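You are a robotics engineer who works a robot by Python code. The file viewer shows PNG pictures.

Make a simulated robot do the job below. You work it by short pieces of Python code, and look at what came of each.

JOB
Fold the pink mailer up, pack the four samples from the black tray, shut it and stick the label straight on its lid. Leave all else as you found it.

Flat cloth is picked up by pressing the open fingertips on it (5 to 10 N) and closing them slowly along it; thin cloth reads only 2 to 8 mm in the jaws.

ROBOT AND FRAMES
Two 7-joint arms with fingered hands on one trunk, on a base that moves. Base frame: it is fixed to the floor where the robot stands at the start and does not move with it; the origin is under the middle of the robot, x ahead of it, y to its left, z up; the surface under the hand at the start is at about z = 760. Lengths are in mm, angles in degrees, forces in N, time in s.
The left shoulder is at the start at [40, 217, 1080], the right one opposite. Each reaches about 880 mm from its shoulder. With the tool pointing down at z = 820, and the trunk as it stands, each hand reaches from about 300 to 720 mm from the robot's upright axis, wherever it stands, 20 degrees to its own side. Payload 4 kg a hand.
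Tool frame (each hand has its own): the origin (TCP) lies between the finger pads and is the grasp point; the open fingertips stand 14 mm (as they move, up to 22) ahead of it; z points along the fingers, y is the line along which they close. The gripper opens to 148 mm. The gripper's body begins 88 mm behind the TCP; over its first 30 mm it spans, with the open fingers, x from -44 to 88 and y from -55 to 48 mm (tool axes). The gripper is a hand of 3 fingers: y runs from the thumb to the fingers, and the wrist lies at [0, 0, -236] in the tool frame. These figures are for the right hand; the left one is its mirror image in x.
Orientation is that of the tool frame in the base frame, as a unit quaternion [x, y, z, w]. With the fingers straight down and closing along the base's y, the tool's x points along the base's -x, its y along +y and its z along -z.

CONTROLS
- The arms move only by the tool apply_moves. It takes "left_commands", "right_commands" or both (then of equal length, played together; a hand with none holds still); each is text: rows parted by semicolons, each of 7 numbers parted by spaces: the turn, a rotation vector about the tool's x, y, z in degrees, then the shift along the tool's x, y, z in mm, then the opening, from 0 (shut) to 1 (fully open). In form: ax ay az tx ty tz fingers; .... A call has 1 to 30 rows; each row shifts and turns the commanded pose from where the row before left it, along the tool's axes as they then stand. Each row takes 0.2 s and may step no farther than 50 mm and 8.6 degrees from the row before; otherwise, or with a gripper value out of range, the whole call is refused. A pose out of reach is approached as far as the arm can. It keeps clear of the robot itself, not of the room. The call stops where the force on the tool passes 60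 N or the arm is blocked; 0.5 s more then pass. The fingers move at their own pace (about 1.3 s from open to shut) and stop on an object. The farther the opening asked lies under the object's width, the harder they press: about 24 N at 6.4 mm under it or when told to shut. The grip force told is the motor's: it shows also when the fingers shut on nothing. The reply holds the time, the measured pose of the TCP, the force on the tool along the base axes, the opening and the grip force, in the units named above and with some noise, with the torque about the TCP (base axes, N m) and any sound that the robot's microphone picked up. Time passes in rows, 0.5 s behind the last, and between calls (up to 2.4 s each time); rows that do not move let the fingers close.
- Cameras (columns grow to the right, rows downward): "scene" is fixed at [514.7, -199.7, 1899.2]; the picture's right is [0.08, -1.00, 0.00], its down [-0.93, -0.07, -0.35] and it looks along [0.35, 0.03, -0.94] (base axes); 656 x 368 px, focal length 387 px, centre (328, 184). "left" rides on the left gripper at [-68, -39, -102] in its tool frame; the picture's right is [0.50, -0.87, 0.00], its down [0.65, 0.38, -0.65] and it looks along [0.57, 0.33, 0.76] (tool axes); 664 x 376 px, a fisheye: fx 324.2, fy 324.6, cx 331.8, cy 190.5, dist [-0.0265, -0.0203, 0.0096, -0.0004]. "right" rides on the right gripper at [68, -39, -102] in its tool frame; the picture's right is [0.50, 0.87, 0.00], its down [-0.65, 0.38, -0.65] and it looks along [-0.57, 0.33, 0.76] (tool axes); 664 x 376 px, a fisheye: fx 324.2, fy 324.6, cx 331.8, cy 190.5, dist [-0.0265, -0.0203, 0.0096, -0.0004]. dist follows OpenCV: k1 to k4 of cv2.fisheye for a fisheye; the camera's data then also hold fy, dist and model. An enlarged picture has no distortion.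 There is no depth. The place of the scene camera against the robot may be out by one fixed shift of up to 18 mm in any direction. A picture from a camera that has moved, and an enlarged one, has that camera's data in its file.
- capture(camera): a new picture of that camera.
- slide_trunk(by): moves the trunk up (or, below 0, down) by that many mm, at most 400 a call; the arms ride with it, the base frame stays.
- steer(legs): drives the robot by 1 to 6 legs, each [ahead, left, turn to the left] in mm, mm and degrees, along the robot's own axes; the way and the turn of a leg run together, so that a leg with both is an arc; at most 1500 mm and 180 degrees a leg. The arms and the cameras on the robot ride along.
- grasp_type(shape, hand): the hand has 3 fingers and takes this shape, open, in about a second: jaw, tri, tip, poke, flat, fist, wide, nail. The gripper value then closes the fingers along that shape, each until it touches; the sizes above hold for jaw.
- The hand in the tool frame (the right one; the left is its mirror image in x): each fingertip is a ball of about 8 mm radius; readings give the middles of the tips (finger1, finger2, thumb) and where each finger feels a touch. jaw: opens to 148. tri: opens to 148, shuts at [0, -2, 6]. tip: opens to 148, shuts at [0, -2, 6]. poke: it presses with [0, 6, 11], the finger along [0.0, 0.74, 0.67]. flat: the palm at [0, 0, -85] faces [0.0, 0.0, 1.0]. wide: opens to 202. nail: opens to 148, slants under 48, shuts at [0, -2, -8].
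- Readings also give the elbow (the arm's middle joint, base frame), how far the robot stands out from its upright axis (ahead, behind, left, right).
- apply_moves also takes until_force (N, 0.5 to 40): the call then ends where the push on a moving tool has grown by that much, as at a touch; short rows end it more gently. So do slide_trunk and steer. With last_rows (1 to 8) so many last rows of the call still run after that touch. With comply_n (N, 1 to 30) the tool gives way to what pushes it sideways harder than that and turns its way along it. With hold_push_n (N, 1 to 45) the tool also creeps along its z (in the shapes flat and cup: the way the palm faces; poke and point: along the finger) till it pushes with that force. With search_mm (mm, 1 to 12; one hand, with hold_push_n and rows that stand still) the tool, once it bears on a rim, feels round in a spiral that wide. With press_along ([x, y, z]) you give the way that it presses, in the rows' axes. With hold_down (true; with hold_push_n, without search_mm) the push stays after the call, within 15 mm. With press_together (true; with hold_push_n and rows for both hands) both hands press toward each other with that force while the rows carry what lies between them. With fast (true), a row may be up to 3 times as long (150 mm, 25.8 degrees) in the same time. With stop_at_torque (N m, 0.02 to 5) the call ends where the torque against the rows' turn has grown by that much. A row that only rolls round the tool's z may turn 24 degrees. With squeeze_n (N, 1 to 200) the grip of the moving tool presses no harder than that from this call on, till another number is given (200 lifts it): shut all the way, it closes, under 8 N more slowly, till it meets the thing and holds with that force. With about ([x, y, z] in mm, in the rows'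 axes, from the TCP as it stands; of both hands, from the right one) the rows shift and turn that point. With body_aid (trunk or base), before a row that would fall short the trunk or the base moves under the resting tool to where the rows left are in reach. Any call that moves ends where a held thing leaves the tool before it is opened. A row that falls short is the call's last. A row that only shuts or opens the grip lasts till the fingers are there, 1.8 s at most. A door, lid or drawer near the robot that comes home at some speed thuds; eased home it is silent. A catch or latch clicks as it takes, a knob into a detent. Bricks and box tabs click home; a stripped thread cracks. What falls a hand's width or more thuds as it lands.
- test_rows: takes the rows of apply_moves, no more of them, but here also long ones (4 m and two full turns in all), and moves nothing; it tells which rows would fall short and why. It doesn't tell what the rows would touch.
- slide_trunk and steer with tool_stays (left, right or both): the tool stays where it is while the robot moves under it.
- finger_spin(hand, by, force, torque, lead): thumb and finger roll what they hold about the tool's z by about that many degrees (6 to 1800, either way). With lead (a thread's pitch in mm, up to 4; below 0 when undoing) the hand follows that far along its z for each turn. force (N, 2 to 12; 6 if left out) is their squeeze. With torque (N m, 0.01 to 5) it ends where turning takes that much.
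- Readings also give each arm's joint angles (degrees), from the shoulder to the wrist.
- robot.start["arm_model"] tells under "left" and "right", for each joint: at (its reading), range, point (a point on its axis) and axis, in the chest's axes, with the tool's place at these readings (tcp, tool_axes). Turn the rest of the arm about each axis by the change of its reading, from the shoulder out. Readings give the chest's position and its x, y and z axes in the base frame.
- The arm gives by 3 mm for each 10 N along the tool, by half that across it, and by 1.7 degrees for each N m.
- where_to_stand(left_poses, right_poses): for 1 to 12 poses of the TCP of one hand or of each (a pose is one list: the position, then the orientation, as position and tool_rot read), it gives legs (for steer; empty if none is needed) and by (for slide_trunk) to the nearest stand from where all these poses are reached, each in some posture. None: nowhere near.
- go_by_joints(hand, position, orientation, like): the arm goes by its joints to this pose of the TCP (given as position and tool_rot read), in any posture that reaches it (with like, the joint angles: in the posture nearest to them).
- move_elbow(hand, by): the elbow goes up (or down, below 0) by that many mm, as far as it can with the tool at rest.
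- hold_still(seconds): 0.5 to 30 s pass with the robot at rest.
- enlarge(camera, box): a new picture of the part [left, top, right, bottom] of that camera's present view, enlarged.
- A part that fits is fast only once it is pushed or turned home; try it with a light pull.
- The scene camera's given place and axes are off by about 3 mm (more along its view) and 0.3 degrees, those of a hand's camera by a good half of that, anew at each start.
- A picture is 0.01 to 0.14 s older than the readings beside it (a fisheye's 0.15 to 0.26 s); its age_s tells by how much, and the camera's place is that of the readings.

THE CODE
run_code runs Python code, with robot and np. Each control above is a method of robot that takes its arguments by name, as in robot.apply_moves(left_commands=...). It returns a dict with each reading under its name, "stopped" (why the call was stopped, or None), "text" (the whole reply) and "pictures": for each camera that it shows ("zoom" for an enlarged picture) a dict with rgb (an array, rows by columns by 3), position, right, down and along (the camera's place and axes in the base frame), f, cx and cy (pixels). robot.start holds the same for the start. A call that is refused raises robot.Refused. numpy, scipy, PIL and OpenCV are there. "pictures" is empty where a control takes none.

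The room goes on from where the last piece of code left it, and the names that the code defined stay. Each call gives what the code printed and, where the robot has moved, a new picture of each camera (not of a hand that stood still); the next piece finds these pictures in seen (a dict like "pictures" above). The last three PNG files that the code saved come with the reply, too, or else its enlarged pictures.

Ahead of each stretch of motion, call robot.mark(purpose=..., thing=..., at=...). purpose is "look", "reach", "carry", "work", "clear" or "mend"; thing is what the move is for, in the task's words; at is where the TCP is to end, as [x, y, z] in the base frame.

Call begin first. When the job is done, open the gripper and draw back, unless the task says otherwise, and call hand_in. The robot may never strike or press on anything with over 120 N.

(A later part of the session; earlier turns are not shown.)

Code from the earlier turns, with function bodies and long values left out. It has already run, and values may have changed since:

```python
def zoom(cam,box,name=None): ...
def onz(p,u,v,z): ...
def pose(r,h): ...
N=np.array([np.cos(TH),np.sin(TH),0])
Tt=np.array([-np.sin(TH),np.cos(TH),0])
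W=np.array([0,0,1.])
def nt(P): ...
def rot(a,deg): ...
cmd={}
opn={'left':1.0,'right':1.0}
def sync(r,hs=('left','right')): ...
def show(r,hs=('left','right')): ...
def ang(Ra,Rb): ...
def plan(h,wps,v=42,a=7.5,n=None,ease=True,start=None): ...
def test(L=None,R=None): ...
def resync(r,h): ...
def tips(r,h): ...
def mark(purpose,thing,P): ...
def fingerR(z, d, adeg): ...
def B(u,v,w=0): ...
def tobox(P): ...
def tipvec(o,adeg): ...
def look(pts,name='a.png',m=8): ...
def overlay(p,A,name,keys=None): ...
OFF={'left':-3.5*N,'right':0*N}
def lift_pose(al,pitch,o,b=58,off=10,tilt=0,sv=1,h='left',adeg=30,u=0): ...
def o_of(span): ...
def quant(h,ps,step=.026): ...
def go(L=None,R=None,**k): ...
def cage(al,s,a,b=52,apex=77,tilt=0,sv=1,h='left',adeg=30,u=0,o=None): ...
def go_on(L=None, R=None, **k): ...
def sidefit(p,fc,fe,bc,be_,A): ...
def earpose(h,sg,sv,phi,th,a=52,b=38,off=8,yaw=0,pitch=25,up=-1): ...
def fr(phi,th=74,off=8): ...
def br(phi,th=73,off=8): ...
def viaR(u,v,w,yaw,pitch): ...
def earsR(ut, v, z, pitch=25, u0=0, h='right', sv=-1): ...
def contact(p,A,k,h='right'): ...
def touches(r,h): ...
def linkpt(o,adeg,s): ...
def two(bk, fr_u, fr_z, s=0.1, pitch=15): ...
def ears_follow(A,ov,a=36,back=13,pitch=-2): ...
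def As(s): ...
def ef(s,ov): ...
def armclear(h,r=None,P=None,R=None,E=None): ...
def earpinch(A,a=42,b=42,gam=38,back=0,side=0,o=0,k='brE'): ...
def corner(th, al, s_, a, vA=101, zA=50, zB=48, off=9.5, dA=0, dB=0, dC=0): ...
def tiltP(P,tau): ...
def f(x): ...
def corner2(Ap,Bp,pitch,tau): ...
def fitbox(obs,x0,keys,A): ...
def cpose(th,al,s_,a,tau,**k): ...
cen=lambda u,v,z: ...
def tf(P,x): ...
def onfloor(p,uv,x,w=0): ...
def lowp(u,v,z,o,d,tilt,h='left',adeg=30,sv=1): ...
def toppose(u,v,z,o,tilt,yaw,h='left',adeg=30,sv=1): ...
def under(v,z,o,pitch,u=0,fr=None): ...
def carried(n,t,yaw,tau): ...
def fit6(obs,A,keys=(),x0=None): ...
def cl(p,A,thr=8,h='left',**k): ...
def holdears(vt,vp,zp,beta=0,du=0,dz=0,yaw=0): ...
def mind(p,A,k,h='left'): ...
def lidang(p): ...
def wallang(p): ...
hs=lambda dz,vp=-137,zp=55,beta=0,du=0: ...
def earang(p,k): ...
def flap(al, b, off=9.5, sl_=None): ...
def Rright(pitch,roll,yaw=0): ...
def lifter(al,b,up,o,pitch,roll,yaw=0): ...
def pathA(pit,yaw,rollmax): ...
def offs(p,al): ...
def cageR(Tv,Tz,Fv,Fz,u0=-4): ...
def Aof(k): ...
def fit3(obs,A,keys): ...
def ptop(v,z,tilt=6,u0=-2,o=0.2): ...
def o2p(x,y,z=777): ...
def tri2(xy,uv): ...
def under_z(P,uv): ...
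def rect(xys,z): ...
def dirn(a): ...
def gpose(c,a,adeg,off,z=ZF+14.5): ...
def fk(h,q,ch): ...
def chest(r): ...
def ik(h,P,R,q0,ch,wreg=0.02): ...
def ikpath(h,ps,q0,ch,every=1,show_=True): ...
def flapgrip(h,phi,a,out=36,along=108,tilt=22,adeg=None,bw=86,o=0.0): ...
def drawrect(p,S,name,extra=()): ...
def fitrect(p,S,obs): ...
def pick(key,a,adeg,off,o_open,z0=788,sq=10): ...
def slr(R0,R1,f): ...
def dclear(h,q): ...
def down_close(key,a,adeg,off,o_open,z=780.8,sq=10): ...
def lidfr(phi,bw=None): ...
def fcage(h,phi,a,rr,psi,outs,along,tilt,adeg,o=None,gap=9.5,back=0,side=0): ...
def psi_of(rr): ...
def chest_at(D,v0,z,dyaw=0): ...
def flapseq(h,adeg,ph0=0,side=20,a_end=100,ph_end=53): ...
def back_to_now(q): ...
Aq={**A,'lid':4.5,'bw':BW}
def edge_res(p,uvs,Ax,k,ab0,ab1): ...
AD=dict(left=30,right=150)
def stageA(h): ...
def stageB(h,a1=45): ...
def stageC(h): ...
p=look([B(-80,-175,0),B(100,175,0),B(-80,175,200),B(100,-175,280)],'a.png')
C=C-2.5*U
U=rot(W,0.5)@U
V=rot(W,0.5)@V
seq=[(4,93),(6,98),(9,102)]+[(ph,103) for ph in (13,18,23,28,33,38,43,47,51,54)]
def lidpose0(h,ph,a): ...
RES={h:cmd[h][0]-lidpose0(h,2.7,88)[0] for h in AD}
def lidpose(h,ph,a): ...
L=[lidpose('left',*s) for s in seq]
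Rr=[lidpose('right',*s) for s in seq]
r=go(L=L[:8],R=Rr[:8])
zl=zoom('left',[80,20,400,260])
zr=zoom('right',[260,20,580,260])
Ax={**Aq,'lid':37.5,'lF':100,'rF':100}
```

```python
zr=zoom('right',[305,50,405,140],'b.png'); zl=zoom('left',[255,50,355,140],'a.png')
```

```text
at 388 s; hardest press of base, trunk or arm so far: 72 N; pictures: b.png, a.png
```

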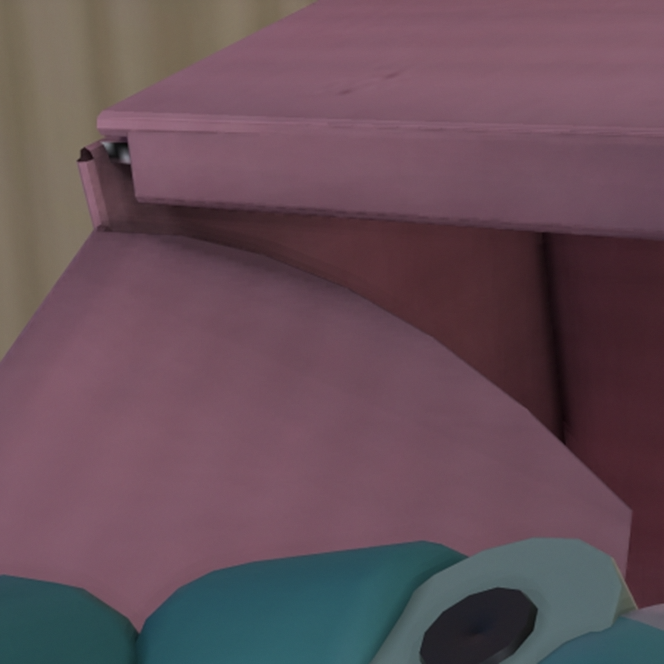

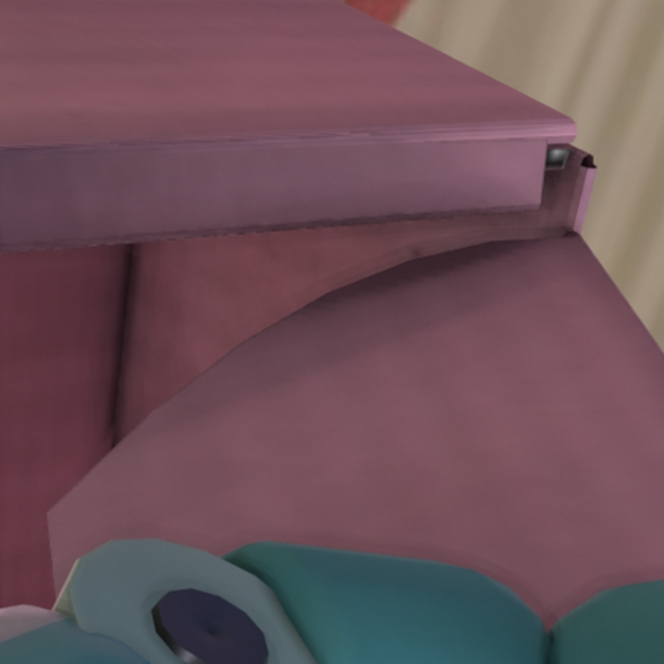

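```python
mark('work','pink mailer, lid',Rr[-1][0])
r=go(L=L[8:],R=Rr[8:])
for h in ('left','right'): print(h,[tobox(t).round(1) for t in tips(r,h)])
zl=zoom('left',[60,0,400,280]); zr=zoom('right',[260,0,600,280])
Ax={**Aq,'lid':58.5,'lF':100,'rF':100}
overlay(zl,Ax,'a.png',['lF','ls']); overlay(zr,Ax,'b.png',['rF','rs'])
p=look([B(-120,-150,0),B(100,150,0),B(-120,150,200),B(100,-150,200)]); overlay(p,Ax,'c.png',['lid','tuck','ls','rs'])
```

```text
t 389.9 stopped: None
  left P [552.8 -56.6 869.5] nt [552.49  59.57 869.5 ] F(n,t,w) [-0.9   1.34  1.7 ] tq [ 0.02 -0.07  0.  ] w 12.0 g 14.5 q [ 133.    5. -139.  138. -164.   94.  162.]
     err [ 0.59  1.03 -1.1 ] [ 0.   -0.21  0.24]
  right P [ 546.4 -258.7  870.7] nt [ 588.25 -139.44  870.7 ] F(n,t,w) [-1.38 -2.64  1.3 ] tq [ 0.06 -0.07 -0.01] w 12.3 g 14.0 q [ 134.    3. -141.  138. -165.   90.  166.]
     err [-1.1  -0.34  0.1 ] [ 0.   -0.41  0.09]
  >> left_touch: [-, [3.9, 0.9, 2.4], [0.6, -4.4, 3.3]]
  >> right_touch: [-, [-4.7, 0.9, 3.6], [-1.2, -4.9, 2.6]]
  >> left joints allow a turn about the tool's z of: [340.0, -10.0]
  >> right joints allow a turn about the tool's z of: [10.0, -340.0]
  >> hardest press of base, trunk or arm so far: 72 N
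  >> stops so far: 2, the hardest at 61 N
left [array([-33.8, 104.1, 102.1]), array([-27.3,  91.6, 109.1]), array([-27. , 106.1, 111.8])]
right [array([ -34.2, -106.8,  104.8]), array([-28.6, -94.8, 109.8]), array([ -28.2, -108.1,  113.5])]
at 390 s; hardest press of base, trunk or arm so far: 72 N; pictures: scene, right, left, b.png, a.png, c.png
```

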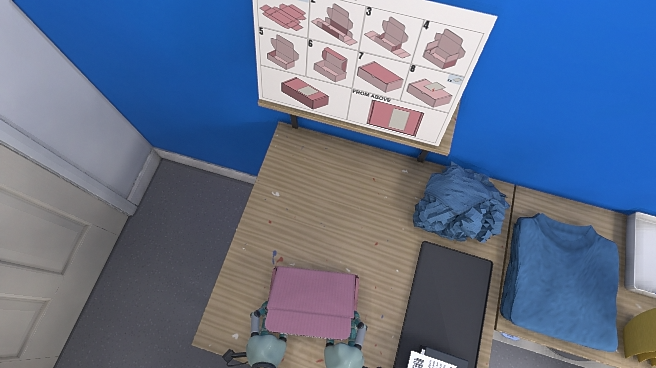

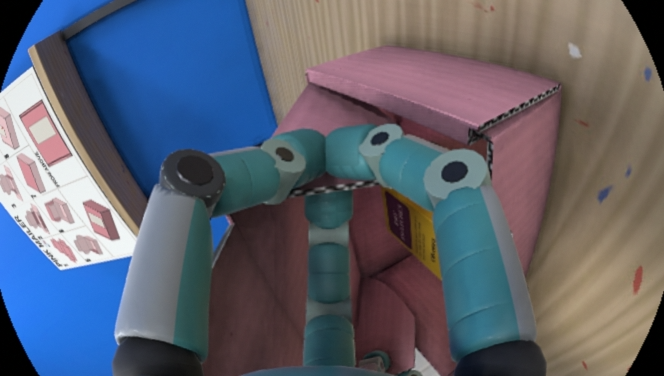

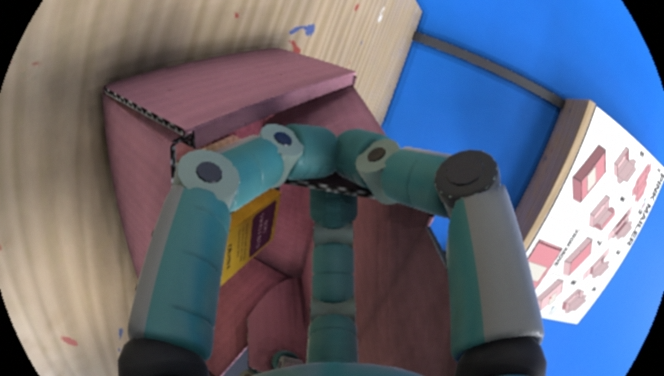

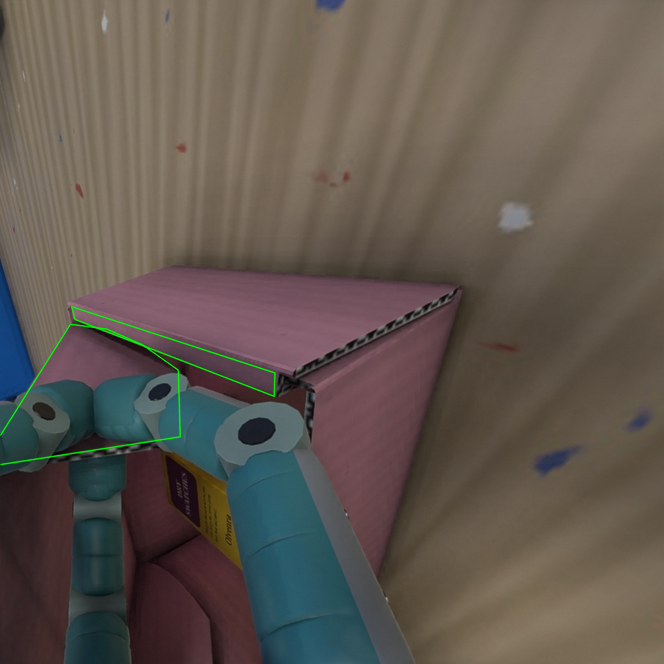

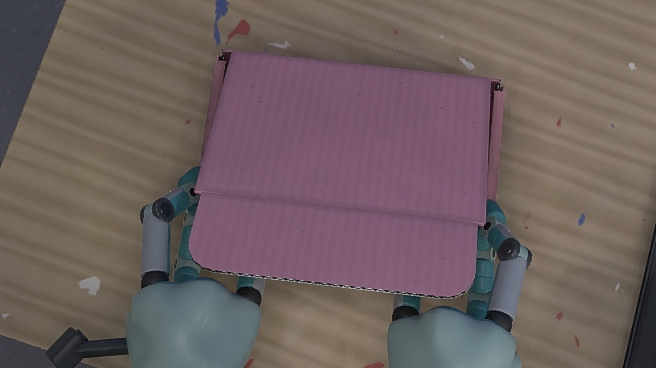

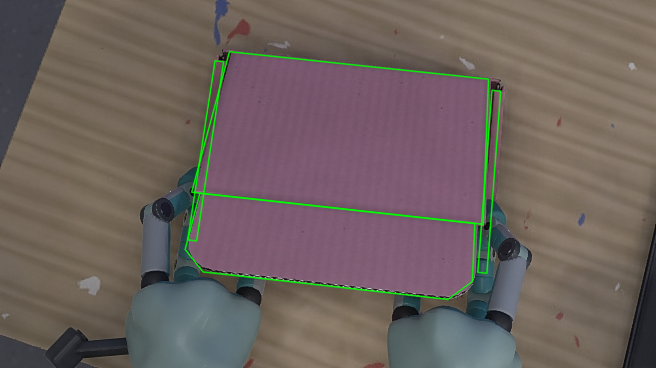

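```python
C=C-1.5*V
Ax={**Aq,'lid':58.5,'lF':90,'rF':88}
def pairpose(h,X,tilt,sdir,adeg,rr,yawz=0):
    # two fingertips side by side along V with their middle at X; the third points to sdir*U
    z=-W*np.cos(np.radians(tilt))+U*np.sin(np.radians(tilt)); R=fingerR(z,sdir*(U*np.cos(np.radians(tilt))+W*np.sin(np.radians(tilt))),adeg)
    o=(rr-8)/74; mid=(tipvec(o,adeg+120)+tipvec(o,adeg-120))/2
    return X-R@mid+OFF[h],R,o
def onlid(ph,al,v,g=9.5):
    hinge,d2,n2=lidfr(ph); return hinge+al*d2-g*n2+v*V
def topR(ph,al=27,g=9.5): return pairpose('right',onlid(ph,al,-15,g),10,1,270,40)
P0,R0=cmd['right']; zz=R0[:,2]
qh=topR(54,g=22)
first=[(P0-V*3,R0,.16)]
w=[(P0-zz*40-V*9,R0,.16),(P0-zz*46-V*50,slr(R0,qh[1],.04),.16),(B(-62,-190,150),slr(R0,qh[1],.3),.16),(B(-5,-170,195),slr(R0,qh[1],.7),.25),(qh[0]+W*45-V*45,slr(R0,qh[1],.95),.4),qh]
ps=plan('right',w,v=30,a=7.5,start=first[0])
oth=('left',)+pose(r,'left')+(0.05,)
for q in first+ps: print(tobox(q[0]).round(),cl(q,Ax,9,'right',other=oth),dclear('right',q))
test(R=first+ps+[topR(54),topR(70),topR(88)])
```

```text
[ -32. -104.  110.] ['fw:f30.2 4', 'frE:f30.2 7', 'rF:tip30 -7', 'tuck:palm 3', 'ro:f30.2 4', 'rs:f30.2 4', 'ri:f30.2 5'] [114, 84]
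[ -51. -104.  120.] ['rF:tip30 1'] [116, 88]
[ -69. -107.  130.] [] [118, 92]
[ -72. -141.  131.] [] [99, 80]
[ -70. -166.  136.] [] [100, 67]
[ -65. -186.  145.] [] [85, 57]
[ -59. -190.  155.] [] [91, 66]
[ -45. -186.  170.] [] [108, 84]
[ -28. -180.  186.] [] [128, 104]
[  -9. -172.  195.] [] [144, 122]
[  10. -161.  194.] [] [157, 135]
[  33. -142.  189.] [] [176, 154]
[  57. -117.  182.] [] [198, 175]
[ 76. -91. 172.] [] [221, 197]
[ 87. -66. 161.] [] [240, 215]
[ 87. -45. 147.] [] [251, 225]
[ 87. -24. 124.] [] [261, 233]
[ 87. -15. 113.] [] [266, 237]
test 21 right hand would fall short: row 3, 4, 5 (row 3: joint 4, 5 at its end (1 is at the shoulder); short by 4.0 mm and 0.0 degrees; another posture of the arm reaches the last pose; with body_aid the robot looks for a place from which the rows are in reach)
right fingertips at the last pose, as now bent (base frame): [[650.0, -181.0, 847.0], [647.0, -166.0, 845.0], [659.0, -174.0, 847.0]]
at 390 s; hardest press of base, trunk or arm so far: 72 N; pictures: scene
```

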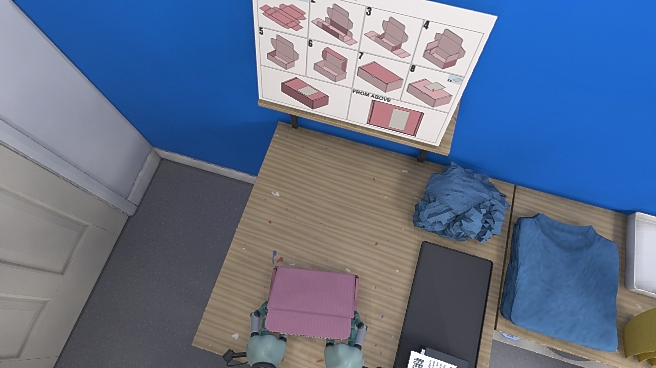

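```python
ch=chest(r); Uh=ch[1][:,0]*np.array([1,1,0]); Uh/=np.linalg.norm(Uh)
def topR(ph,al=27,g=9.5): return pairpose('right',onlid(ph,al,-30,g),22,1,270,40)
for bk in (45,):
    c2=(ch[0]-Uh*bk,ch[1]); st=(P0-V*3-Uh*bk,R0,.16); qh=topR(54,g=22)
    print([cl((P0-V*3-Uh*d,R0,.16),Ax,9,'right') for d in (10,20,30,45)])
    Rt=rot(W,-4)@R0
    w=[(st[0]-V*40+U*4+W*3,Rt,.16),(B(-58,-190,135),slr(R0,qh[1],.25),.16),(B(-5,-175,190),slr(R0,qh[1],.65),.25),(qh[0]+W*45-V*45,slr(R0,qh[1],.95),.4),qh]
    ps=plan('right',w,v=30,a=7.5,start=st)
    o_=ikpath('right',ps+[topR(54),topR(88)],r['right_joint angles'],c2,show_=False)
    for q,(qq,e) in zip(ps+[topR(54)],o_): print(tobox(q[0]).round(),cl(q,Ax,9,'right',other=oth),min(dclear('right',q)),qq.round(),round(e))
    def tuckX(ph,a,s,v=20,g=9.5,bw=None):
        hinge,d2,n2=lidfr(ph,bw); K=hinge+141*d2; d3=d2*np.cos(np.radians(a))+n2*np.sin(np.radians(a)); no=-(n2*np.cos(np.radians(a))-d2*np.sin(np.radians(a)))
        return K+s*d3+g*no+v*V
    for ph,a,s,tl in ((80,0,45,25),(90,0,45,25),(82,50,40,32),(68,92,35,38),(62,108,34,40),(70,106,34,40)):
        q=pairpose('left',tuckX(ph,a,s),tl,-1,150,36); qq,e=ik('left',q[0],q[1],[100,30,-80,120,-140,115,110],c2)
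        print(ph,a,tobox(tuckX(ph,a,s)).round(),qq.round(),round(e),cl(q,{**Ax,'lid':ph+4.5,'tuck':a,'fw':89},7,'left',other=('right',)+topR(ph)))
```

```text
[['fw:f30.2 5', 'frE:f30.2 8', 'rF:tip30 -7', 'ro:f30.2 5', 'rs:f30.2 5', 'ri:f30.2 5'], ['fw:f30.2 5', 'frE:f30.2 8', 'rF:tip30 -1', 'ro:f30.2 6', 'rs:f30.3 7', 'ri:f30.3 7'], ['fw:f30.3 8', 'rF:tip270 6'], []]
[ -76. -120.  110.] [] 71 [ 136.    4. -145.  137. -162.   85.  168.] 3
[ -73. -147.  113.] [] 62 [ 136.   10. -145.  137. -162.   85.  163.] 4
[ -67. -173.  121.] [] 58 [ 137.   21. -145.  137. -162.   78.  150.] 2
[ -60. -189.  132.] [] 45 [ 140.   29. -145.  135. -156.   67.  138.] 0
[ -50. -189.  148.] [] 58 [ 143.   30. -145.  129. -141.   57.  125.] 0
[ -33. -185.  170.] [] 84 [ 145.   29. -144.  121. -121.   49.  105.] 0
[ -14. -179.  187.] [] 107 [ 144.   28. -141.  111. -104.   50.   81.] 0
[   5. -170.  190.] [] 120 [ 141.   26. -138.  102.  -95.   54.   66.] 0
[  28. -153.  187.] [] 136 [ 136.   22. -136.   94.  -90.   57.   55.] 0
[  53. -130.  181.] [] 157 [ 132.   18. -133.   84.  -85.   61.   46.] 0
[  73. -104.  173.] [] 180 [ 127.   12. -132.   73.  -82.   65.   36.] 0
[ 84. -80. 164.] [] 198 [ 124.    8. -131.   65.  -80.   70.   29.] 0
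[ 85. -60. 150.] [] 207 [ 122.    5. -131.   62.  -79.   71.   27.] 0
[ 85. -39. 128.] [] 215 [ 120.    2. -131.   60.  -80.   71.   28.] 0
[ 85. -30. 117.] [] 219 [ 118.    1. -131.   59.  -80.   70.   28.] 0
[ 78. -30. 106.] ['lid:tip30 0'] 212 [ 119.    1. -131.   63.  -81.   68.   31.] 0
80 0 [-104.   20.  111.] [ 101.   17.  -84.  117. -142.  121.  117.] 0 ['tuck:tip30 1']
90 0 [-109.   20.   79.] [  98.   17.  -86.  119. -146.  120.  120.] 0 ['tuck:tip30 0']
82 50 [-98.  20.  70.] [  97.   17.  -90.  123. -155.  120.  124.] 0 ['tuck:tip270 1']
68 92 [-74.  20.  93.] [  99.   17.  -91.  122. -159.  119.  124.] 0 ['tuck:tip270 0']
62 108 [-62.  20. 104.] [ 100.   17.  -91.  120. -159.  119.  123.] 0 ['tuck:tip270 0']
70 106 [-67.  20.  85.] [  98.   17.  -93.  122. -162.  119.  124.] 0 ['tuck:tip270 0']
at 390 s; hardest press of base, trunk or arm so far: 72 N; pictures: none, as the robot has not moved
```

```python
mark('clear','pink mailer, right dust flap',P0-V*3-Uh*45)
r=go(R=[(P0-V*3,R0,.16)],quiet=True); show(r)
PL0=pose(r,'left')[0]
r=robot.steer(legs=[[-45,0,0]],tool_stays='left'); show(r); print(r['robot x, y, heading'],pose(r,'left')[0]-PL0)
sync(r,['right']); resync(r,'left')
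p=look([B(-120,-150,0),B(100,150,0),B(-120,150,200),B(100,-150,200)]); overlay(p,Ax,'c.png',['lid','tuck','ls','rs'])
```

```text
t 390.7 stopped: None
  left P [552.8 -56.9 869.6] nt [552.55  59.28 869.6 ] F(n,t,w) [-0.29  2.8   2.4 ] tq [ 0.03 -0.08  0.04] w 12.0 g 14.0 q [ 133.    6. -138.  138. -164.   94.  162.]
     err [ 0.59  0.73 -1.  ] [-0.13 -0.1   0.05]
  right P [ 546.4 -259.6  868.7] nt [ 588.43 -140.32  868.7 ] F(n,t,w) [ 0.3  -1.88  1.  ] tq [-0.02 -0.    0.  ] w 19.6 g 0.1 q [ 136.    2. -143.  138. -164.   88.  168.]
     err [-1.03  1.75 -1.9 ] [ 0.01 -0.1   0.32]
  >> left_touch: [-, [3.4, 1.0, 3.9], [1.0, -4.4, 2.9]]
  >> right_touch: [[5.3, 7.4, 1.2], -, [-6.0, -8.1, 2.8]]
  >> right joints allow a turn about the tool's z of: [10.0, -340.0]
  >> hardest press of base, trunk or arm so far: 72 N
  >> stops so far: 2, the hardest at 61 N
t 392.8 stopped: None
  left P [551.9 -56.7 870.3] nt [551.63  59.29 870.3 ] F(n,t,w) [-1.44 -0.92  1.4 ] tq [-0.   -0.04 -0.04] w 11.6 g 13.7 q [ 131.    8. -139.  130. -163.   87.  158.]
     err [-0.31  0.93 -0.3 ] [-0.17  0.12 -0.21]
  right P [ 501.3 -258.1  868.5] nt [ 544.01 -148.23  868.5 ] F(n,t,w) [-0.44 -0.81  0.2 ] tq [ 0.03 -0.    0.02] w 24.9 g 0.0 q [ 135.    2. -143.  138. -164.   88.  168.]
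     err [-46.13   3.25  -2.1 ] [ 0.01 -0.1   0.32]
  >> left_touch: [[-2.8, 0.5, 2.2], [3.6, 0.8, 4.4], -]
  >> hardest press of base, trunk or arm so far: 72 N
  >> stops so far: 2, the hardest at 61 N
[-9.3, -137.6, -2.2] [-0.9  0.2  0.7]
at 393 s; hardest press of base, trunk or arm so far: 72 N; pictures: scene, right, a.png, c.png
```

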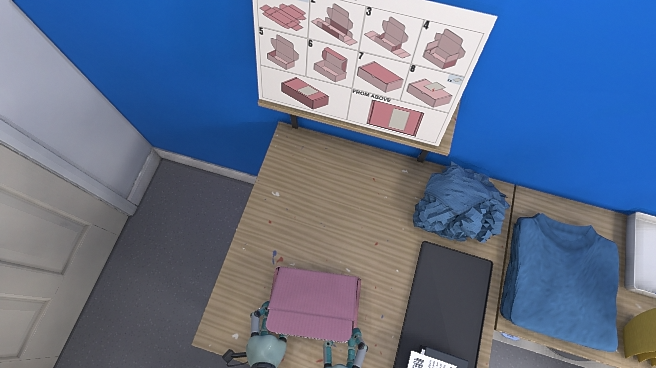

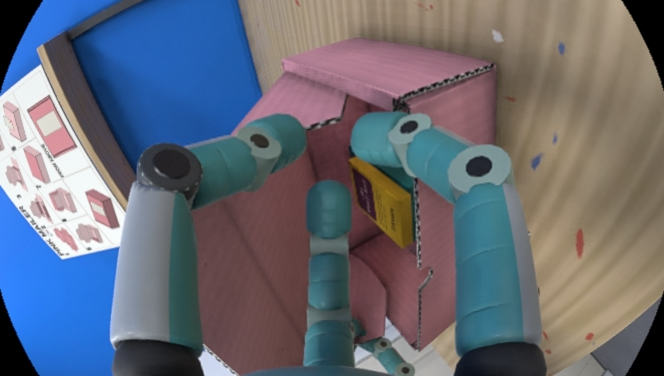

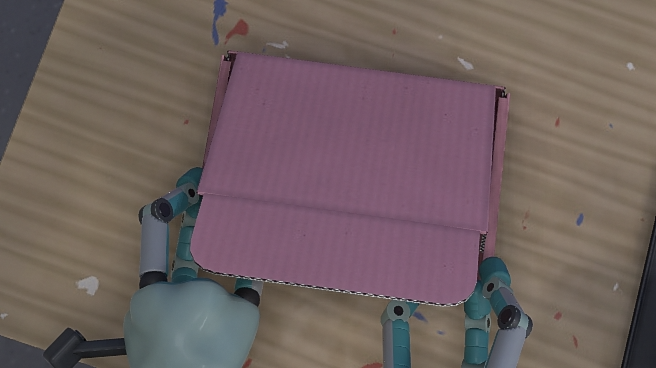

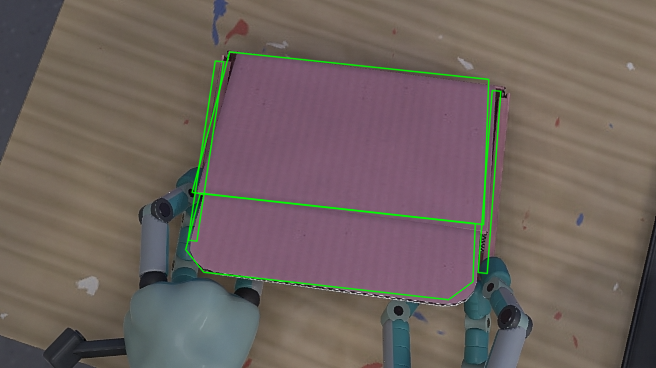

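```python
def refit(obs,A_,keys,apply=True):
    global C,U,V
    x=fit3(obs,A_,keys)
    if apply:
        C=C+x[1]*U+x[2]*V; U=rot(W,x[0])@U; V=rot(W,x[0])@V
    return x
x=refit([(p,np.array(uv,float),'lid',ab) for uv,ab in (((235,54),(0,106)),((496,86),(0,-106)),((199,193),(141,106)),((487,233),(141,-106)))],Ax,['lid'])
Ax['lid']=x[3]; ph=x[3]-4.5; print(ph,nt(C),np.degrees(np.arctan2(U@Tt,U@N)))
P0,R0=cmd['right']; opn['right']=0.16; qh=topR(ph,g=20); oth=('left',)+pose(r,'left')+(0.05,)
w=[(P0-V*40+U*4+W*3,rot(W,-2)@R0,.16),(B(-56,-188,135),slr(R0,qh[1],.25),.16),(B(-5,-175,190),slr(R0,qh[1],.65),.25),(qh[0]+W*45-V*45,slr(R0,qh[1],.95),.4),qh]
ps=plan('right',w,v=30,a=7.5)
print([(i,cl(q,Ax,9,'right',other=oth),min(dclear('right',q))) for i,q in enumerate(ps) if cl(q,Ax,9,'right',other=oth) or min(dclear('right',q))<30])
test(R=ps+[topR(ph),topR(88)])
```

```text
[-1.2 -3.1 -4.7 58.5] [[1.6, -0.6], [-0.6, 0.4], [-2.2, 0.8], [0.9, -0.6]]
53.95334745107027 [600.53 -39.31 762.  ] 9.30663368005895
[]
test 17 right hand would fall short: row 2 (row 2: joint 3, 5 at its end (1 is at the shoulder); short by 20.0 mm and 0.0 degrees; another posture of the arm reaches the last pose; with body_aid the robot looks for a place from which the rows are in reach)
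right fingertips at the last pose, as now bent (base frame): [[638.0, -213.0, 845.0], [640.0, -179.0, 845.0], [666.0, -197.0, 856.0]]
at 393 s; hardest press of base, trunk or arm so far: 72 N; pictures: scene
```

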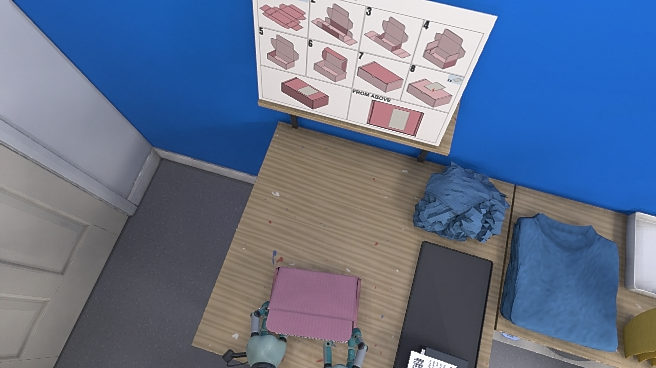

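```python
for pt,yw in ((6,-3),(9,-6)):
    R1=rot(W,yw)@rot(V,pt)@R0
    w=[(P0-V*36+U*4-W*2,R1,.16),(B(-58,-186,125),slr(R1,qh[1],.22),.16),(B(-5,-177,188),slr(R1,qh[1],.65),.25),(qh[0]+W*45-V*45,slr(R1,qh[1],.95),.4),qh]
    ps=plan('right',w,v=30,a=7.5)
    print([(i,cl(q,Ax,9,'right',other=oth),min(dclear('right',q))) for i,q in enumerate(ps) if cl(q,Ax,9,'right',other=oth) or min(dclear('right',q))<30])
    test(R=ps+[topR(ph),topR(88)])
```

```text
[(0, ['fw:f30.3 9', 'ro:tip30 9'], 72)]
test 17 every row is in reach
right fingertips at the last pose, as now bent (base frame): [[638.0, -213.0, 845.0], [640.0, -179.0, 846.0], [666.0, -197.0, 857.0]]
[(0, ['fw:f30.3 8', 'ro:tip30 9'], 77), (1, ['rF:f150.3 8'], 74)]
test 17 every row is in reach
right fingertips at the last pose, as now bent (base frame): [[637.0, -213.0, 845.0], [640.0, -179.0, 846.0], [666.0, -197.0, 857.0]]
at 393 s; hardest press of base, trunk or arm so far: 72 N; pictures: scene
```

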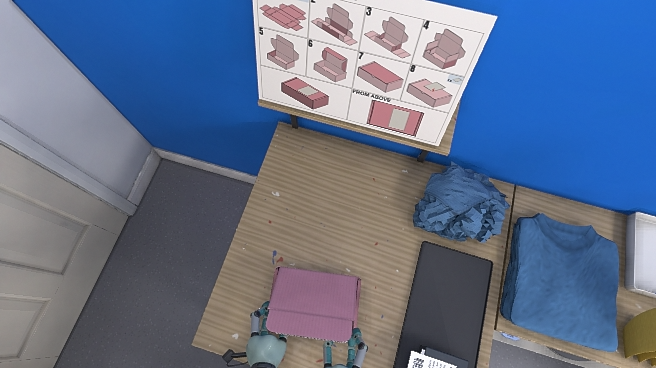

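```python
AL=33
def topR(ph,al=None,g=9.5): return pairpose('right',onlid(ph,al or AL,-30,g),22,1,270,40)
qh=topR(ph,g=19); R1=rot(W,-3)@rot(V,6)@R0
w=[(P0-V*36+U*4-W*2,R1,.16),(B(-58,-186,125),slr(R1,qh[1],.22),.16),(B(-5,-177,188),slr(R1,qh[1],.65),.25),(qh[0]+W*45-V*45,slr(R1,qh[1],.95),.4),qh]
ps=plan('right',w,v=30,a=7.5)
mark('reach','pink mailer, lid',topR(ph)[0])
r=go(R=ps)
if not r['stopped']:
    r=go(R=plan('right',[topR(ph,g=-2)],v=3,ease=False),until_force=6)
    print([tobox(t).round(1) for t in tips(r,'right')],touches(r,'right'),tobox(onlid(ph,AL,-30)))
```

```text
t 396.3 stopped: None
  right P [ 655.8 -195.6  877.9] nt [682.14 -54.98 877.9 ] F(n,t,w) [-0.27 -0.67  0.3 ] tq [ 0.    0.   -0.03] w 63.5 g 0.0 q [ 118.    5. -122.   66.  -92.   76.   34.]
     err [-0.23  1.36 -0.72] [-0.25 -0.09  0.17]
  >> left_touch: [[-2.9, -0.3, 3.4], [3.9, 0.2, 3.4], -]
  >> right joints allow a turn about the tool's z of: [140.0, -200.0]
  >> hardest press of base, trunk or arm so far: 72 N
  >> stops so far: 2, the hardest at 61 N
t 398.2 stopped: stopped in row 7 (right hand): the force on the tool changed by as much as was asked; the commanded pose now lies on the row's line, as far along as the tool got
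  right P [ 648.7 -194.1  871.2] nt [674.88 -54.99 871.2 ] F(n,t,w) [2.31 0.69 2.6 ] tq [0.02 0.01 0.02] w 62.7 g 0.1 q [ 118.    6. -122.   69.  -93.   74.   37.]
     err [5.02 2.28 9.56] [-0.18 -0.17  0.18]
  >> left_touch: [[-3.0, 0.8, 2.9], [4.0, 1.0, 3.3], -]
  >> right_touch: [[35.5, 26.2, 11.7], [-37.1, 26.3, 11.3], -]
  >> right joints allow a turn about the tool's z of: [140.0, -200.0]
  >> hardest press of base, trunk or arm so far: 72 N
  >> stops so far: 2, the hardest at 61 N
  >> stopped in row 7 (right hand): the force on the tool changed by as much as was asked; the commanded pose now lies on the row's line, as far along as the tool got
[array([ 55.8, -61.4,  97. ]), array([54.8,  6.4, 97.1]), array([109.7, -27.2, 119.6])] [array([ 51.1, -63.1,  89.6]), array([50.6,  9.5, 89.7]), None] [ 56.4  -30.    96.88]
at 398 s; hardest press of base, trunk or arm so far: 72 N; pictures: scene, right
```

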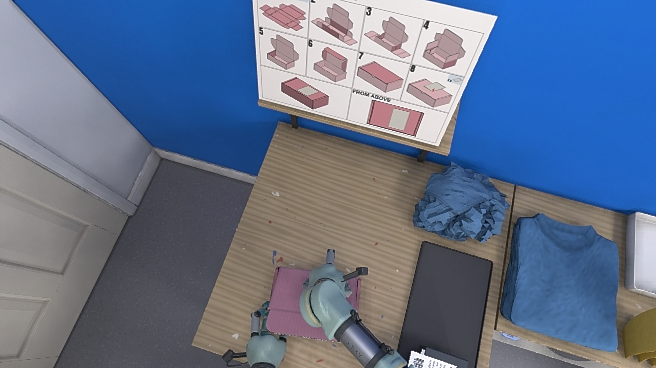

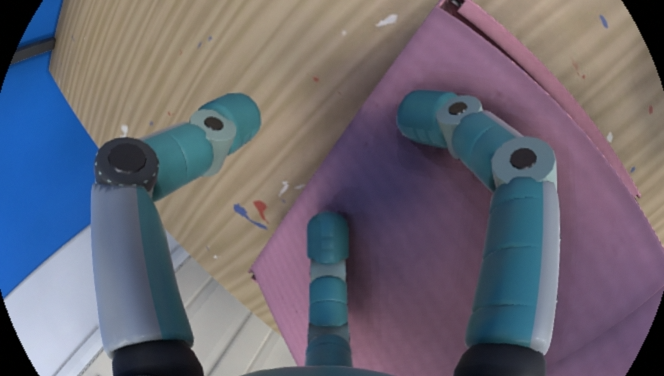

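```python
show(r,['left']); resync(r,'right'); resync(r,'left')
def tuckX(ph,a,s,v=5,g=9.5,bw=None):
    hinge,d2,n2=lidfr(ph,bw); K=hinge+141*d2; d3=d2*np.cos(np.radians(a))+n2*np.sin(np.radians(a)); no=-(n2*np.cos(np.radians(a))-d2*np.sin(np.radians(a)))
    return K+s*d3+g*no+v*V
RESR=cmd['right'][0]-topR(54)[0]; print('res',RESR.round(1))
def topR2(ph,extra=1.5):
    q=topR(ph,g=9.5-extra); return q[0]+RESR,q[1],opn['right']
P0,R0=cmd['left']; qh=pairpose('left',tuckX(82,0,46,g=30),22,-1,150,36)
R1=rot(W,3)@rot(V,6)@R0; Pb=P0+V*3-U*40
first=[(P0+V*3,R0,.16)]
la=plan('left',[(Pb,R0,.16),(Pb+V*36+U*2-W*2,R1,.16),(B(-70,180,122),slr(R1,qh[1],.3),.16)],v=24,start=first[0],ease=False)
lb=plan('left',[(B(-100,175,150),slr(R1,qh[1],.6),.22),(B(-118,100,150),slr(R1,qh[1],.9),.34),qh],v=24,start=la[-1],ease=False)
phs=[54]*len(la)+list(np.interp(np.arange(1,len(lb)+1),[0,5,99],[54,82,82]))
L=la+lb; Rr=[topR2(x) for x in phs]
for x,a_,b_ in zip(phs,L,Rr): print(round(x),tobox(a_[0]).round(),cl(a_,{**Ax,'lid':x+4.5},10,'left',other=('right',)+b_))
test(first+L,[topR2(54)]+Rr)
```

```text
t 398.2 stopped: stopped in row 7 (right hand): the force on the tool changed by as much as was asked; the commanded pose now lies on the row's line, as far along as the tool got
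  left P [551.6 -56.6 870. ] nt [551.31  59.32 870.  ] F(n,t,w) [-1.65  0.06  0.7 ] tq [ 0.01 -0.02 -0.05] w 10.3 g 14.5 q [ 131.    8. -139.  130. -162.   87.  158.]
     err [-0.82 -0.01  0.06] [ 0.14 -0.01 -0.04]
  >> left_touch: [[-3.0, 0.8, 2.9], [4.0, 1.0, 3.3], -]
  >> right_touch: [[35.5, 26.2, 11.7], [-37.1, 26.3, 11.3], -]
  >> right joints allow a turn about the tool's z of: [140.0, -200.0]
  >> hardest press of base, trunk or arm so far: 72 N
  >> stops so far: 2, the hardest at 61 N
  >> stopped in row 7 (right hand): the force on the tool changed by as much as was asked; the commanded pose now lies on the row's line, as far along as the tool got
res [-2.   2.6 -0.3]
54 [-64. 107. 109.] ['fw:f150.3 7', 'flE:f150.3 10', 'lF:tip150 9', 'lo:f150.3 8', 'ls:f150.3 9', 'li:f150.3 10']
54 [-73. 110. 109.] ['fw:f150.3 10']
54 [-71. 136. 107.] ['lF:f30.3 9']
54 [-70. 159. 110.] []
54 [-70. 180. 122.] []
60 [-88. 178. 141.] []
65 [-101.  175.  150.] []
71 [-108.  161.  150.] []
76 [-113.  137.  150.] []
82 [-117.  111.  150.] []
82 [-119.   89.  150.] []
82 [-122.   68.  146.] []
82 [-124.   47.  140.] []
82 [-125.   26.  133.] []
82 [-125.    5.  124.] []
test 16 every row is in reach
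left fingertips at the last pose, as now bent (base frame): [[449.0, -150.0, 880.0], [460.0, -160.0, 884.0], [460.0, -146.0, 883.0]]
right fingertips at the last pose, as now bent (base frame): [[622.0, -229.0, 842.0], [626.0, -161.0, 842.0], [678.0, -198.0, 864.0]]
at 398 s; hardest press of base, trunk or arm so far: 72 N; pictures: scene
```

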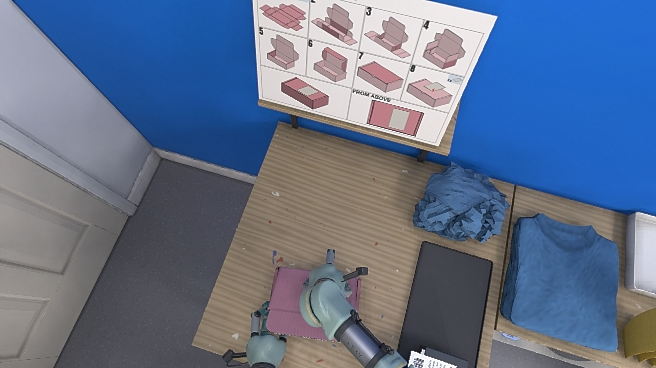

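```python
mark('clear','pink mailer, left dust flap',la[-1][0])
r=go(L=first+la,R=[topR2(54)]*(1+len(la)))
print([tobox(t).round(1) for t in tips(r,'right')])
p=look([B(-120,-150,0),B(100,150,0),B(-120,150,200),B(100,-150,200)]); overlay(p,Ax,'c.png',['lid','tuck','ls','rs'])
```

```text
t 400.0 stopped: None
  left P [515.8  18.8 884.7] nt [500.62 125.63 884.7 ] F(n,t,w) [ 0.39  0.08 -1.  ] tq [-0.    0.02  0.03] w 22.6 g 0.1 q [ 131.   32. -127.  132. -143.   84.  133.]
     err [-1.97 -0.98  1.7 ] [-0.03 -0.06 -0.03]
  right P [ 648.2 -196.4  868.6] nt [674.87 -57.34 868.6 ] F(n,t,w) [0.9  0.09 2.6 ] tq [-0.05  0.03  0.  ] w 63.2 g 0.0 q [ 117.    6. -122.   69.  -93.   74.   37.]
     err [ 0.66 -2.31 -0.79] [ 0.16  0.22 -0.25]
  >> right_touch: [[36.8, 27.4, 12.3], [-36.7, 27.8, 9.8], -]
  >> left joints allow a turn about the tool's z of: [320.0, -70.0]
  >> right joints allow a turn about the tool's z of: [140.0, -200.0]
  >> hardest press of base, trunk or arm so far: 72 N
  >> stops so far: 2, the hardest at 61 N
[array([ 54.2, -64.9,  93.1]), array([54.3,  4.7, 94.9]), array([109.3, -29.9, 116.7])]
at 400 s; hardest press of base, trunk or arm so far: 72 N; pictures: scene, left, a.png, c.png
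```

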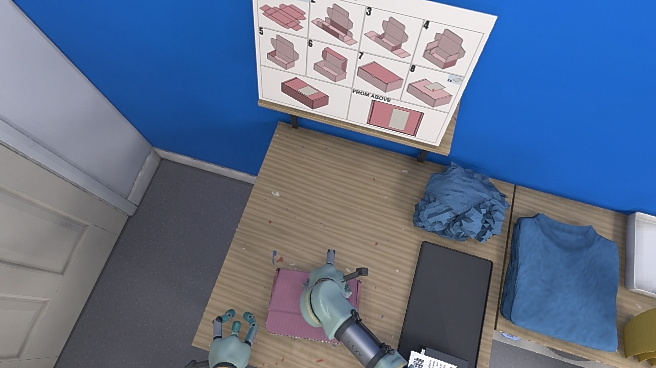

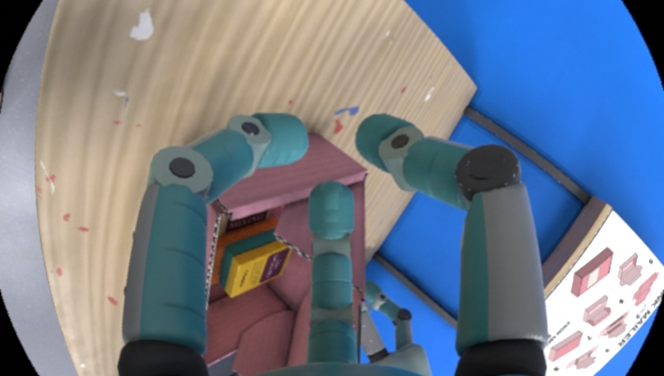

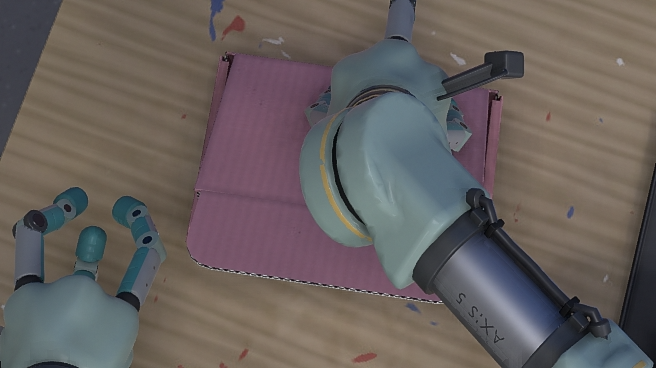

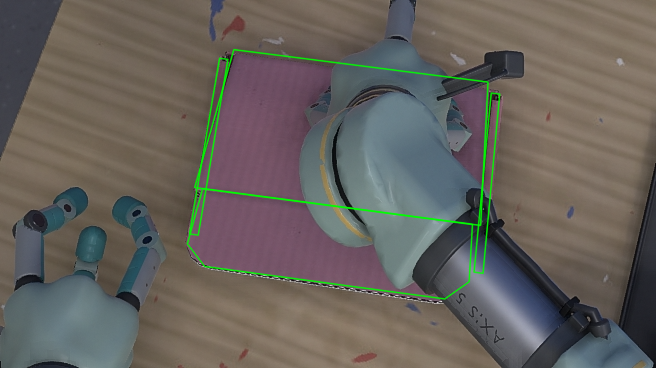

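```python
mark('work','pink mailer, lid',topR2(82)[0])
r=go(L=lb,R=Rr[len(la):])
print([tobox(t).round(1) for t in tips(r,'right')],[tobox(t).round(1) for t in tips(r,'left')])
Ay={**Ax,'lid':86.5}
zl=zoom('left',[100,0,600,330]); overlay(zl,Ay,'a.png',['lid','tuck','fw','ls'])
p=look([B(-150,-150,0),B(100,150,0),B(-150,150,120),B(100,-150,120)]); overlay(p,Ay,'c.png',['lid','tuck','ls','rs'])
```

```text
t 402.6 stopped: None
  left P [ 454.5 -152.4  885.4] nt [476.25 -54.57 885.4 ] F(n,t,w) [-1.36  0.63  0.5 ] tq [ 0.03 -0.04  0.02] w 54.8 g 0.1 q [ 126.   13. -108.  113. -108.   84.  132.]
     err [-0.21 -0.36  0.06] [ 0.31 -0.05  0.2 ]
  right P [ 638.1 -193.7  854.8] nt [664.43 -56.8  854.8 ] F(n,t,w) [ 1.77 -0.14  0.7 ] tq [-0.05 -0.03  0.08] w 64.5 g 0.1 q [ 117.    7. -123.   73.  -94.   73.   41.]
     err [ 0.12 -0.06 -1.23] [ 0.13  0.22 -0.09]
  >> left_touch: [-, -, [4.4, -32.9, 10.0]]
  >> right_touch: [[34.4, 38.6, 10.6], -, -]
  >> left joints allow a turn about the tool's z of: [300.0, -40.0]
  >> right joints allow a turn about the tool's z of: [130.0, -210.0]
  >> hardest press of base, trunk or arm so far: 72 N
  >> stops so far: 2, the hardest at 61 N
[array([ 32.6, -59.8,  76.5]), array([42.9,  7.8, 80.8]), array([ 99.1, -27.6, 102.9])] [array([-154. ,    5.5,  105.8]), array([-103.3,  -29.1,  126.9]), array([-107.2,   35. ,  126.3])]
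at 403 s; hardest press of base, trunk or arm so far: 72 N; pictures: scene, right, left, a.png, c.png
```

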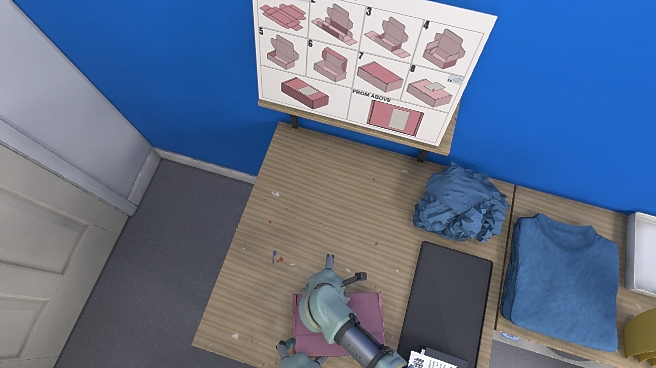

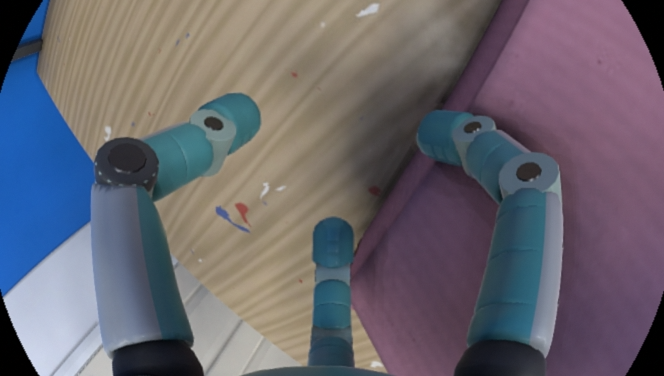

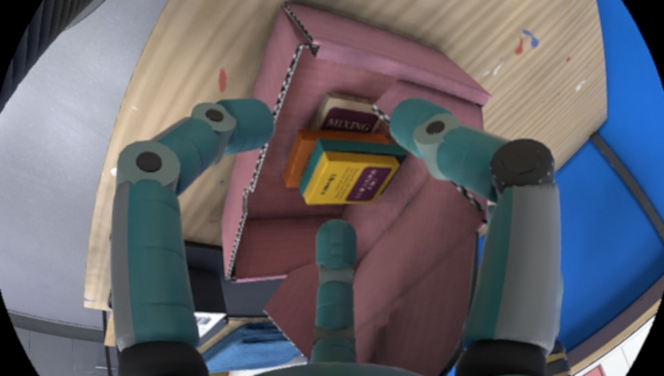

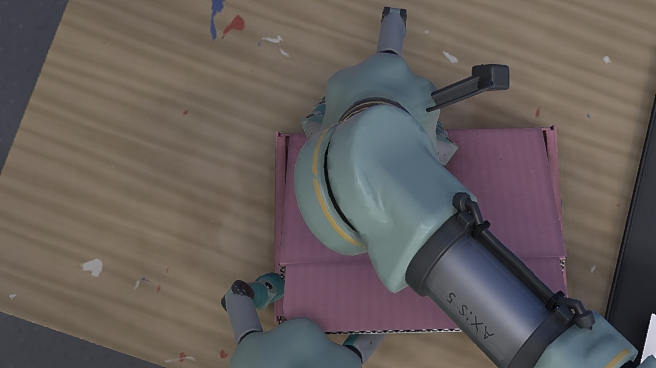

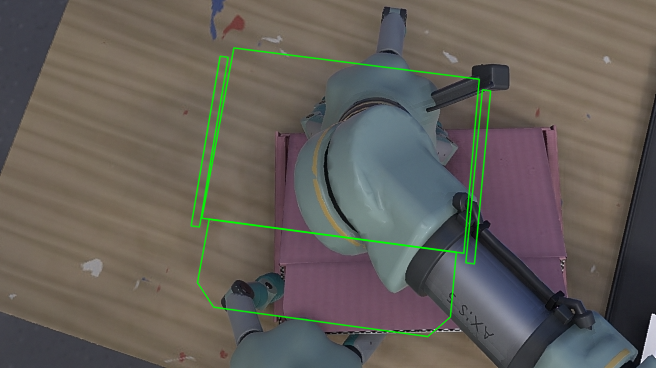

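```python
p=look([B(-180,-230,0),B(60,100,0),B(-180,100,160),B(60,-230,160)],'a.png')
zl=zoom('left',[200,0,540,376],'b.png')
zr=zoom('right',[300,0,640,340],'c.png')
print(touches(r,'left'),touches(r,'right'))
```

```text
[None, None, array([-102.7,   31.4,  122.9])] [array([ 28.3, -61.9,  69.6]), None, None]
at 403 s; hardest press of base, trunk or arm so far: 72 N; pictures: a.png, b.png, c.png
```

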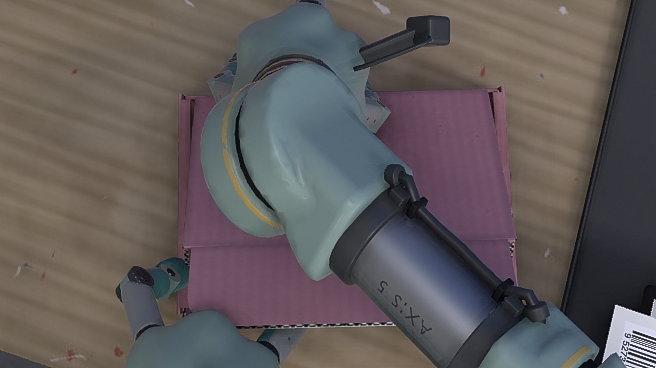

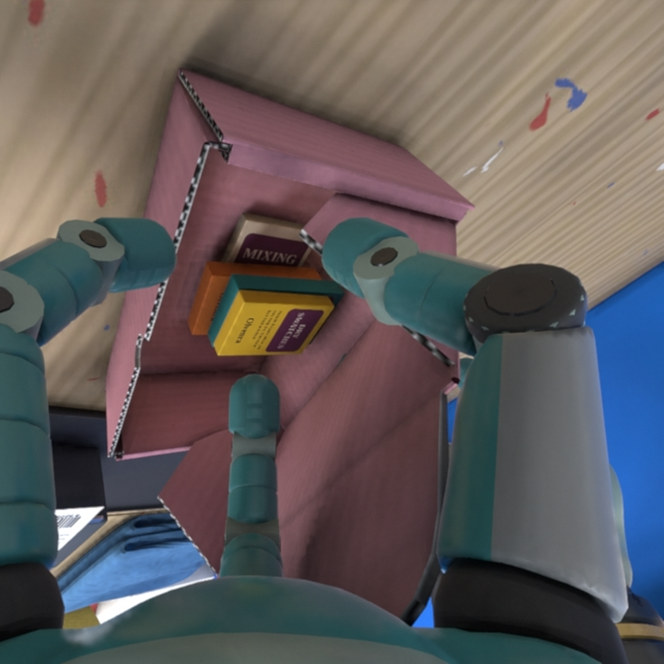

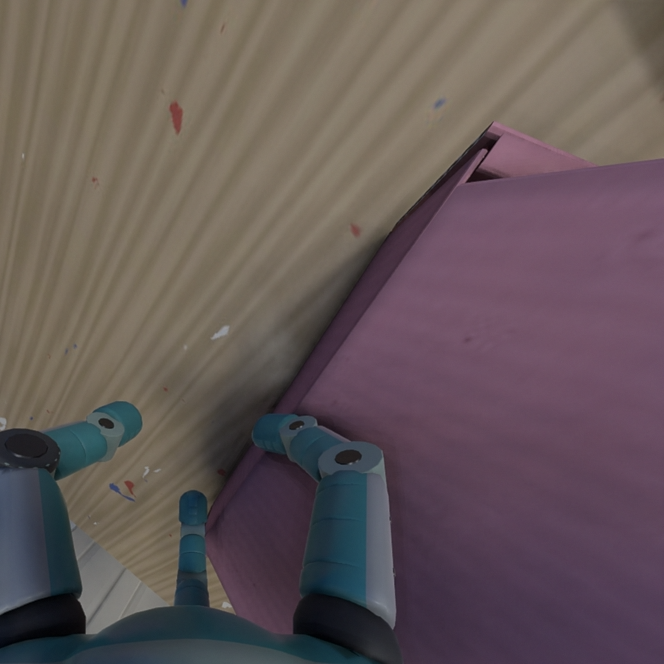

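```python
C_b,U_b,V_b=C.copy(),U.copy(),V.copy()
C=C-45*U-65*V; U=rot(W,8)@U; V=rot(W,8)@V
obs=[(p,(505,87),'ro',(70,73.5)),(p,(179,94),'lo',(70,73.5)),(p,(487,91),'lid',(0,-106)),(p,(193,98),'lid',(0,106)),(p,(183,246),'lid',(141,106)),(p,(515,238),'lid',(141,-106)),
 (zl,(180,70),'floor',(-72,116.5)),(zl,(472,206),'lo',(70,73.5)),(zl,(205,143),'fw',(70,113.5)),(zl,(113,455),'fw',(70,-113.5)),(zl,(302,233),'lF',(60,113)),(zl,(452,365),'lF',(0,134)),(zl,(160,498),'rF',(60,113))]
obs=[(a,np.array(b,float),c,d) for a,b,c,d in obs]
keys=['lid','bw','fw','lF','rF']; x=refit(obs,Ax,keys); Ax.update(dict(zip(keys,x[3:])))
print(nt(C),np.degrees(np.arctan2(U@Tt,U@N)),'phi',Ax['lid']+Ax['bw']-90)
for h in AD: print(h,[tobox(t).round(1) for t in tips(r,h)],touches(r,h),cl((pose(r,h)[0]+OFF[h],pose(r,h)[1],opn[h]),Ax,15,h))
overlay(zl,Ax,'b.png',['lid','tuck','fw','ls','lF','rF']); overlay(p,Ax,'a.png',['lid','tuck','ls','rs']); overlay(zr,Ax,'c.png',['lid','bw','rs'])
```

```text
[ 0.9  2.4 -3.4 45.7 90.3 85.1 89.5 85.2] [[-4.1, -2.7], [0.6, 0.6], [-0.3, -3.7], [1.1, -1.3], [0.1, 3.1], [1.8, -0.0], [-1.2, -1.7], [1.3, 2.4], [0.8, 0.9], [-3.4, 2.0], [-1.2, -0.6], [3.7, 0.6], [-2.7, -0.6]]
[ 569.97 -113.27  762.  ] 18.23040128208534 phi 45.9841576944398
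left [array([-99.2,  90. , 105.8]), array([-54.4,  47.9, 126.9]), array([-48.3, 111.9, 126.3])] [None, None, array([-44.4, 107.6, 122.9])] ['lF:tip270 -1', 'tuck:f30.1 2']
right [array([75.1, -3.5, 76.5]), array([95.7, 61.7, 80.8]), array([145.8,  18.1, 102.9])] [array([70.5, -4.8, 69.6]), None, None] ['bw:tip30 9', 'lid:tip30 9']
at 403 s; hardest press of base, trunk or arm so far: 72 N; pictures: b.png, a.png, c.png
```

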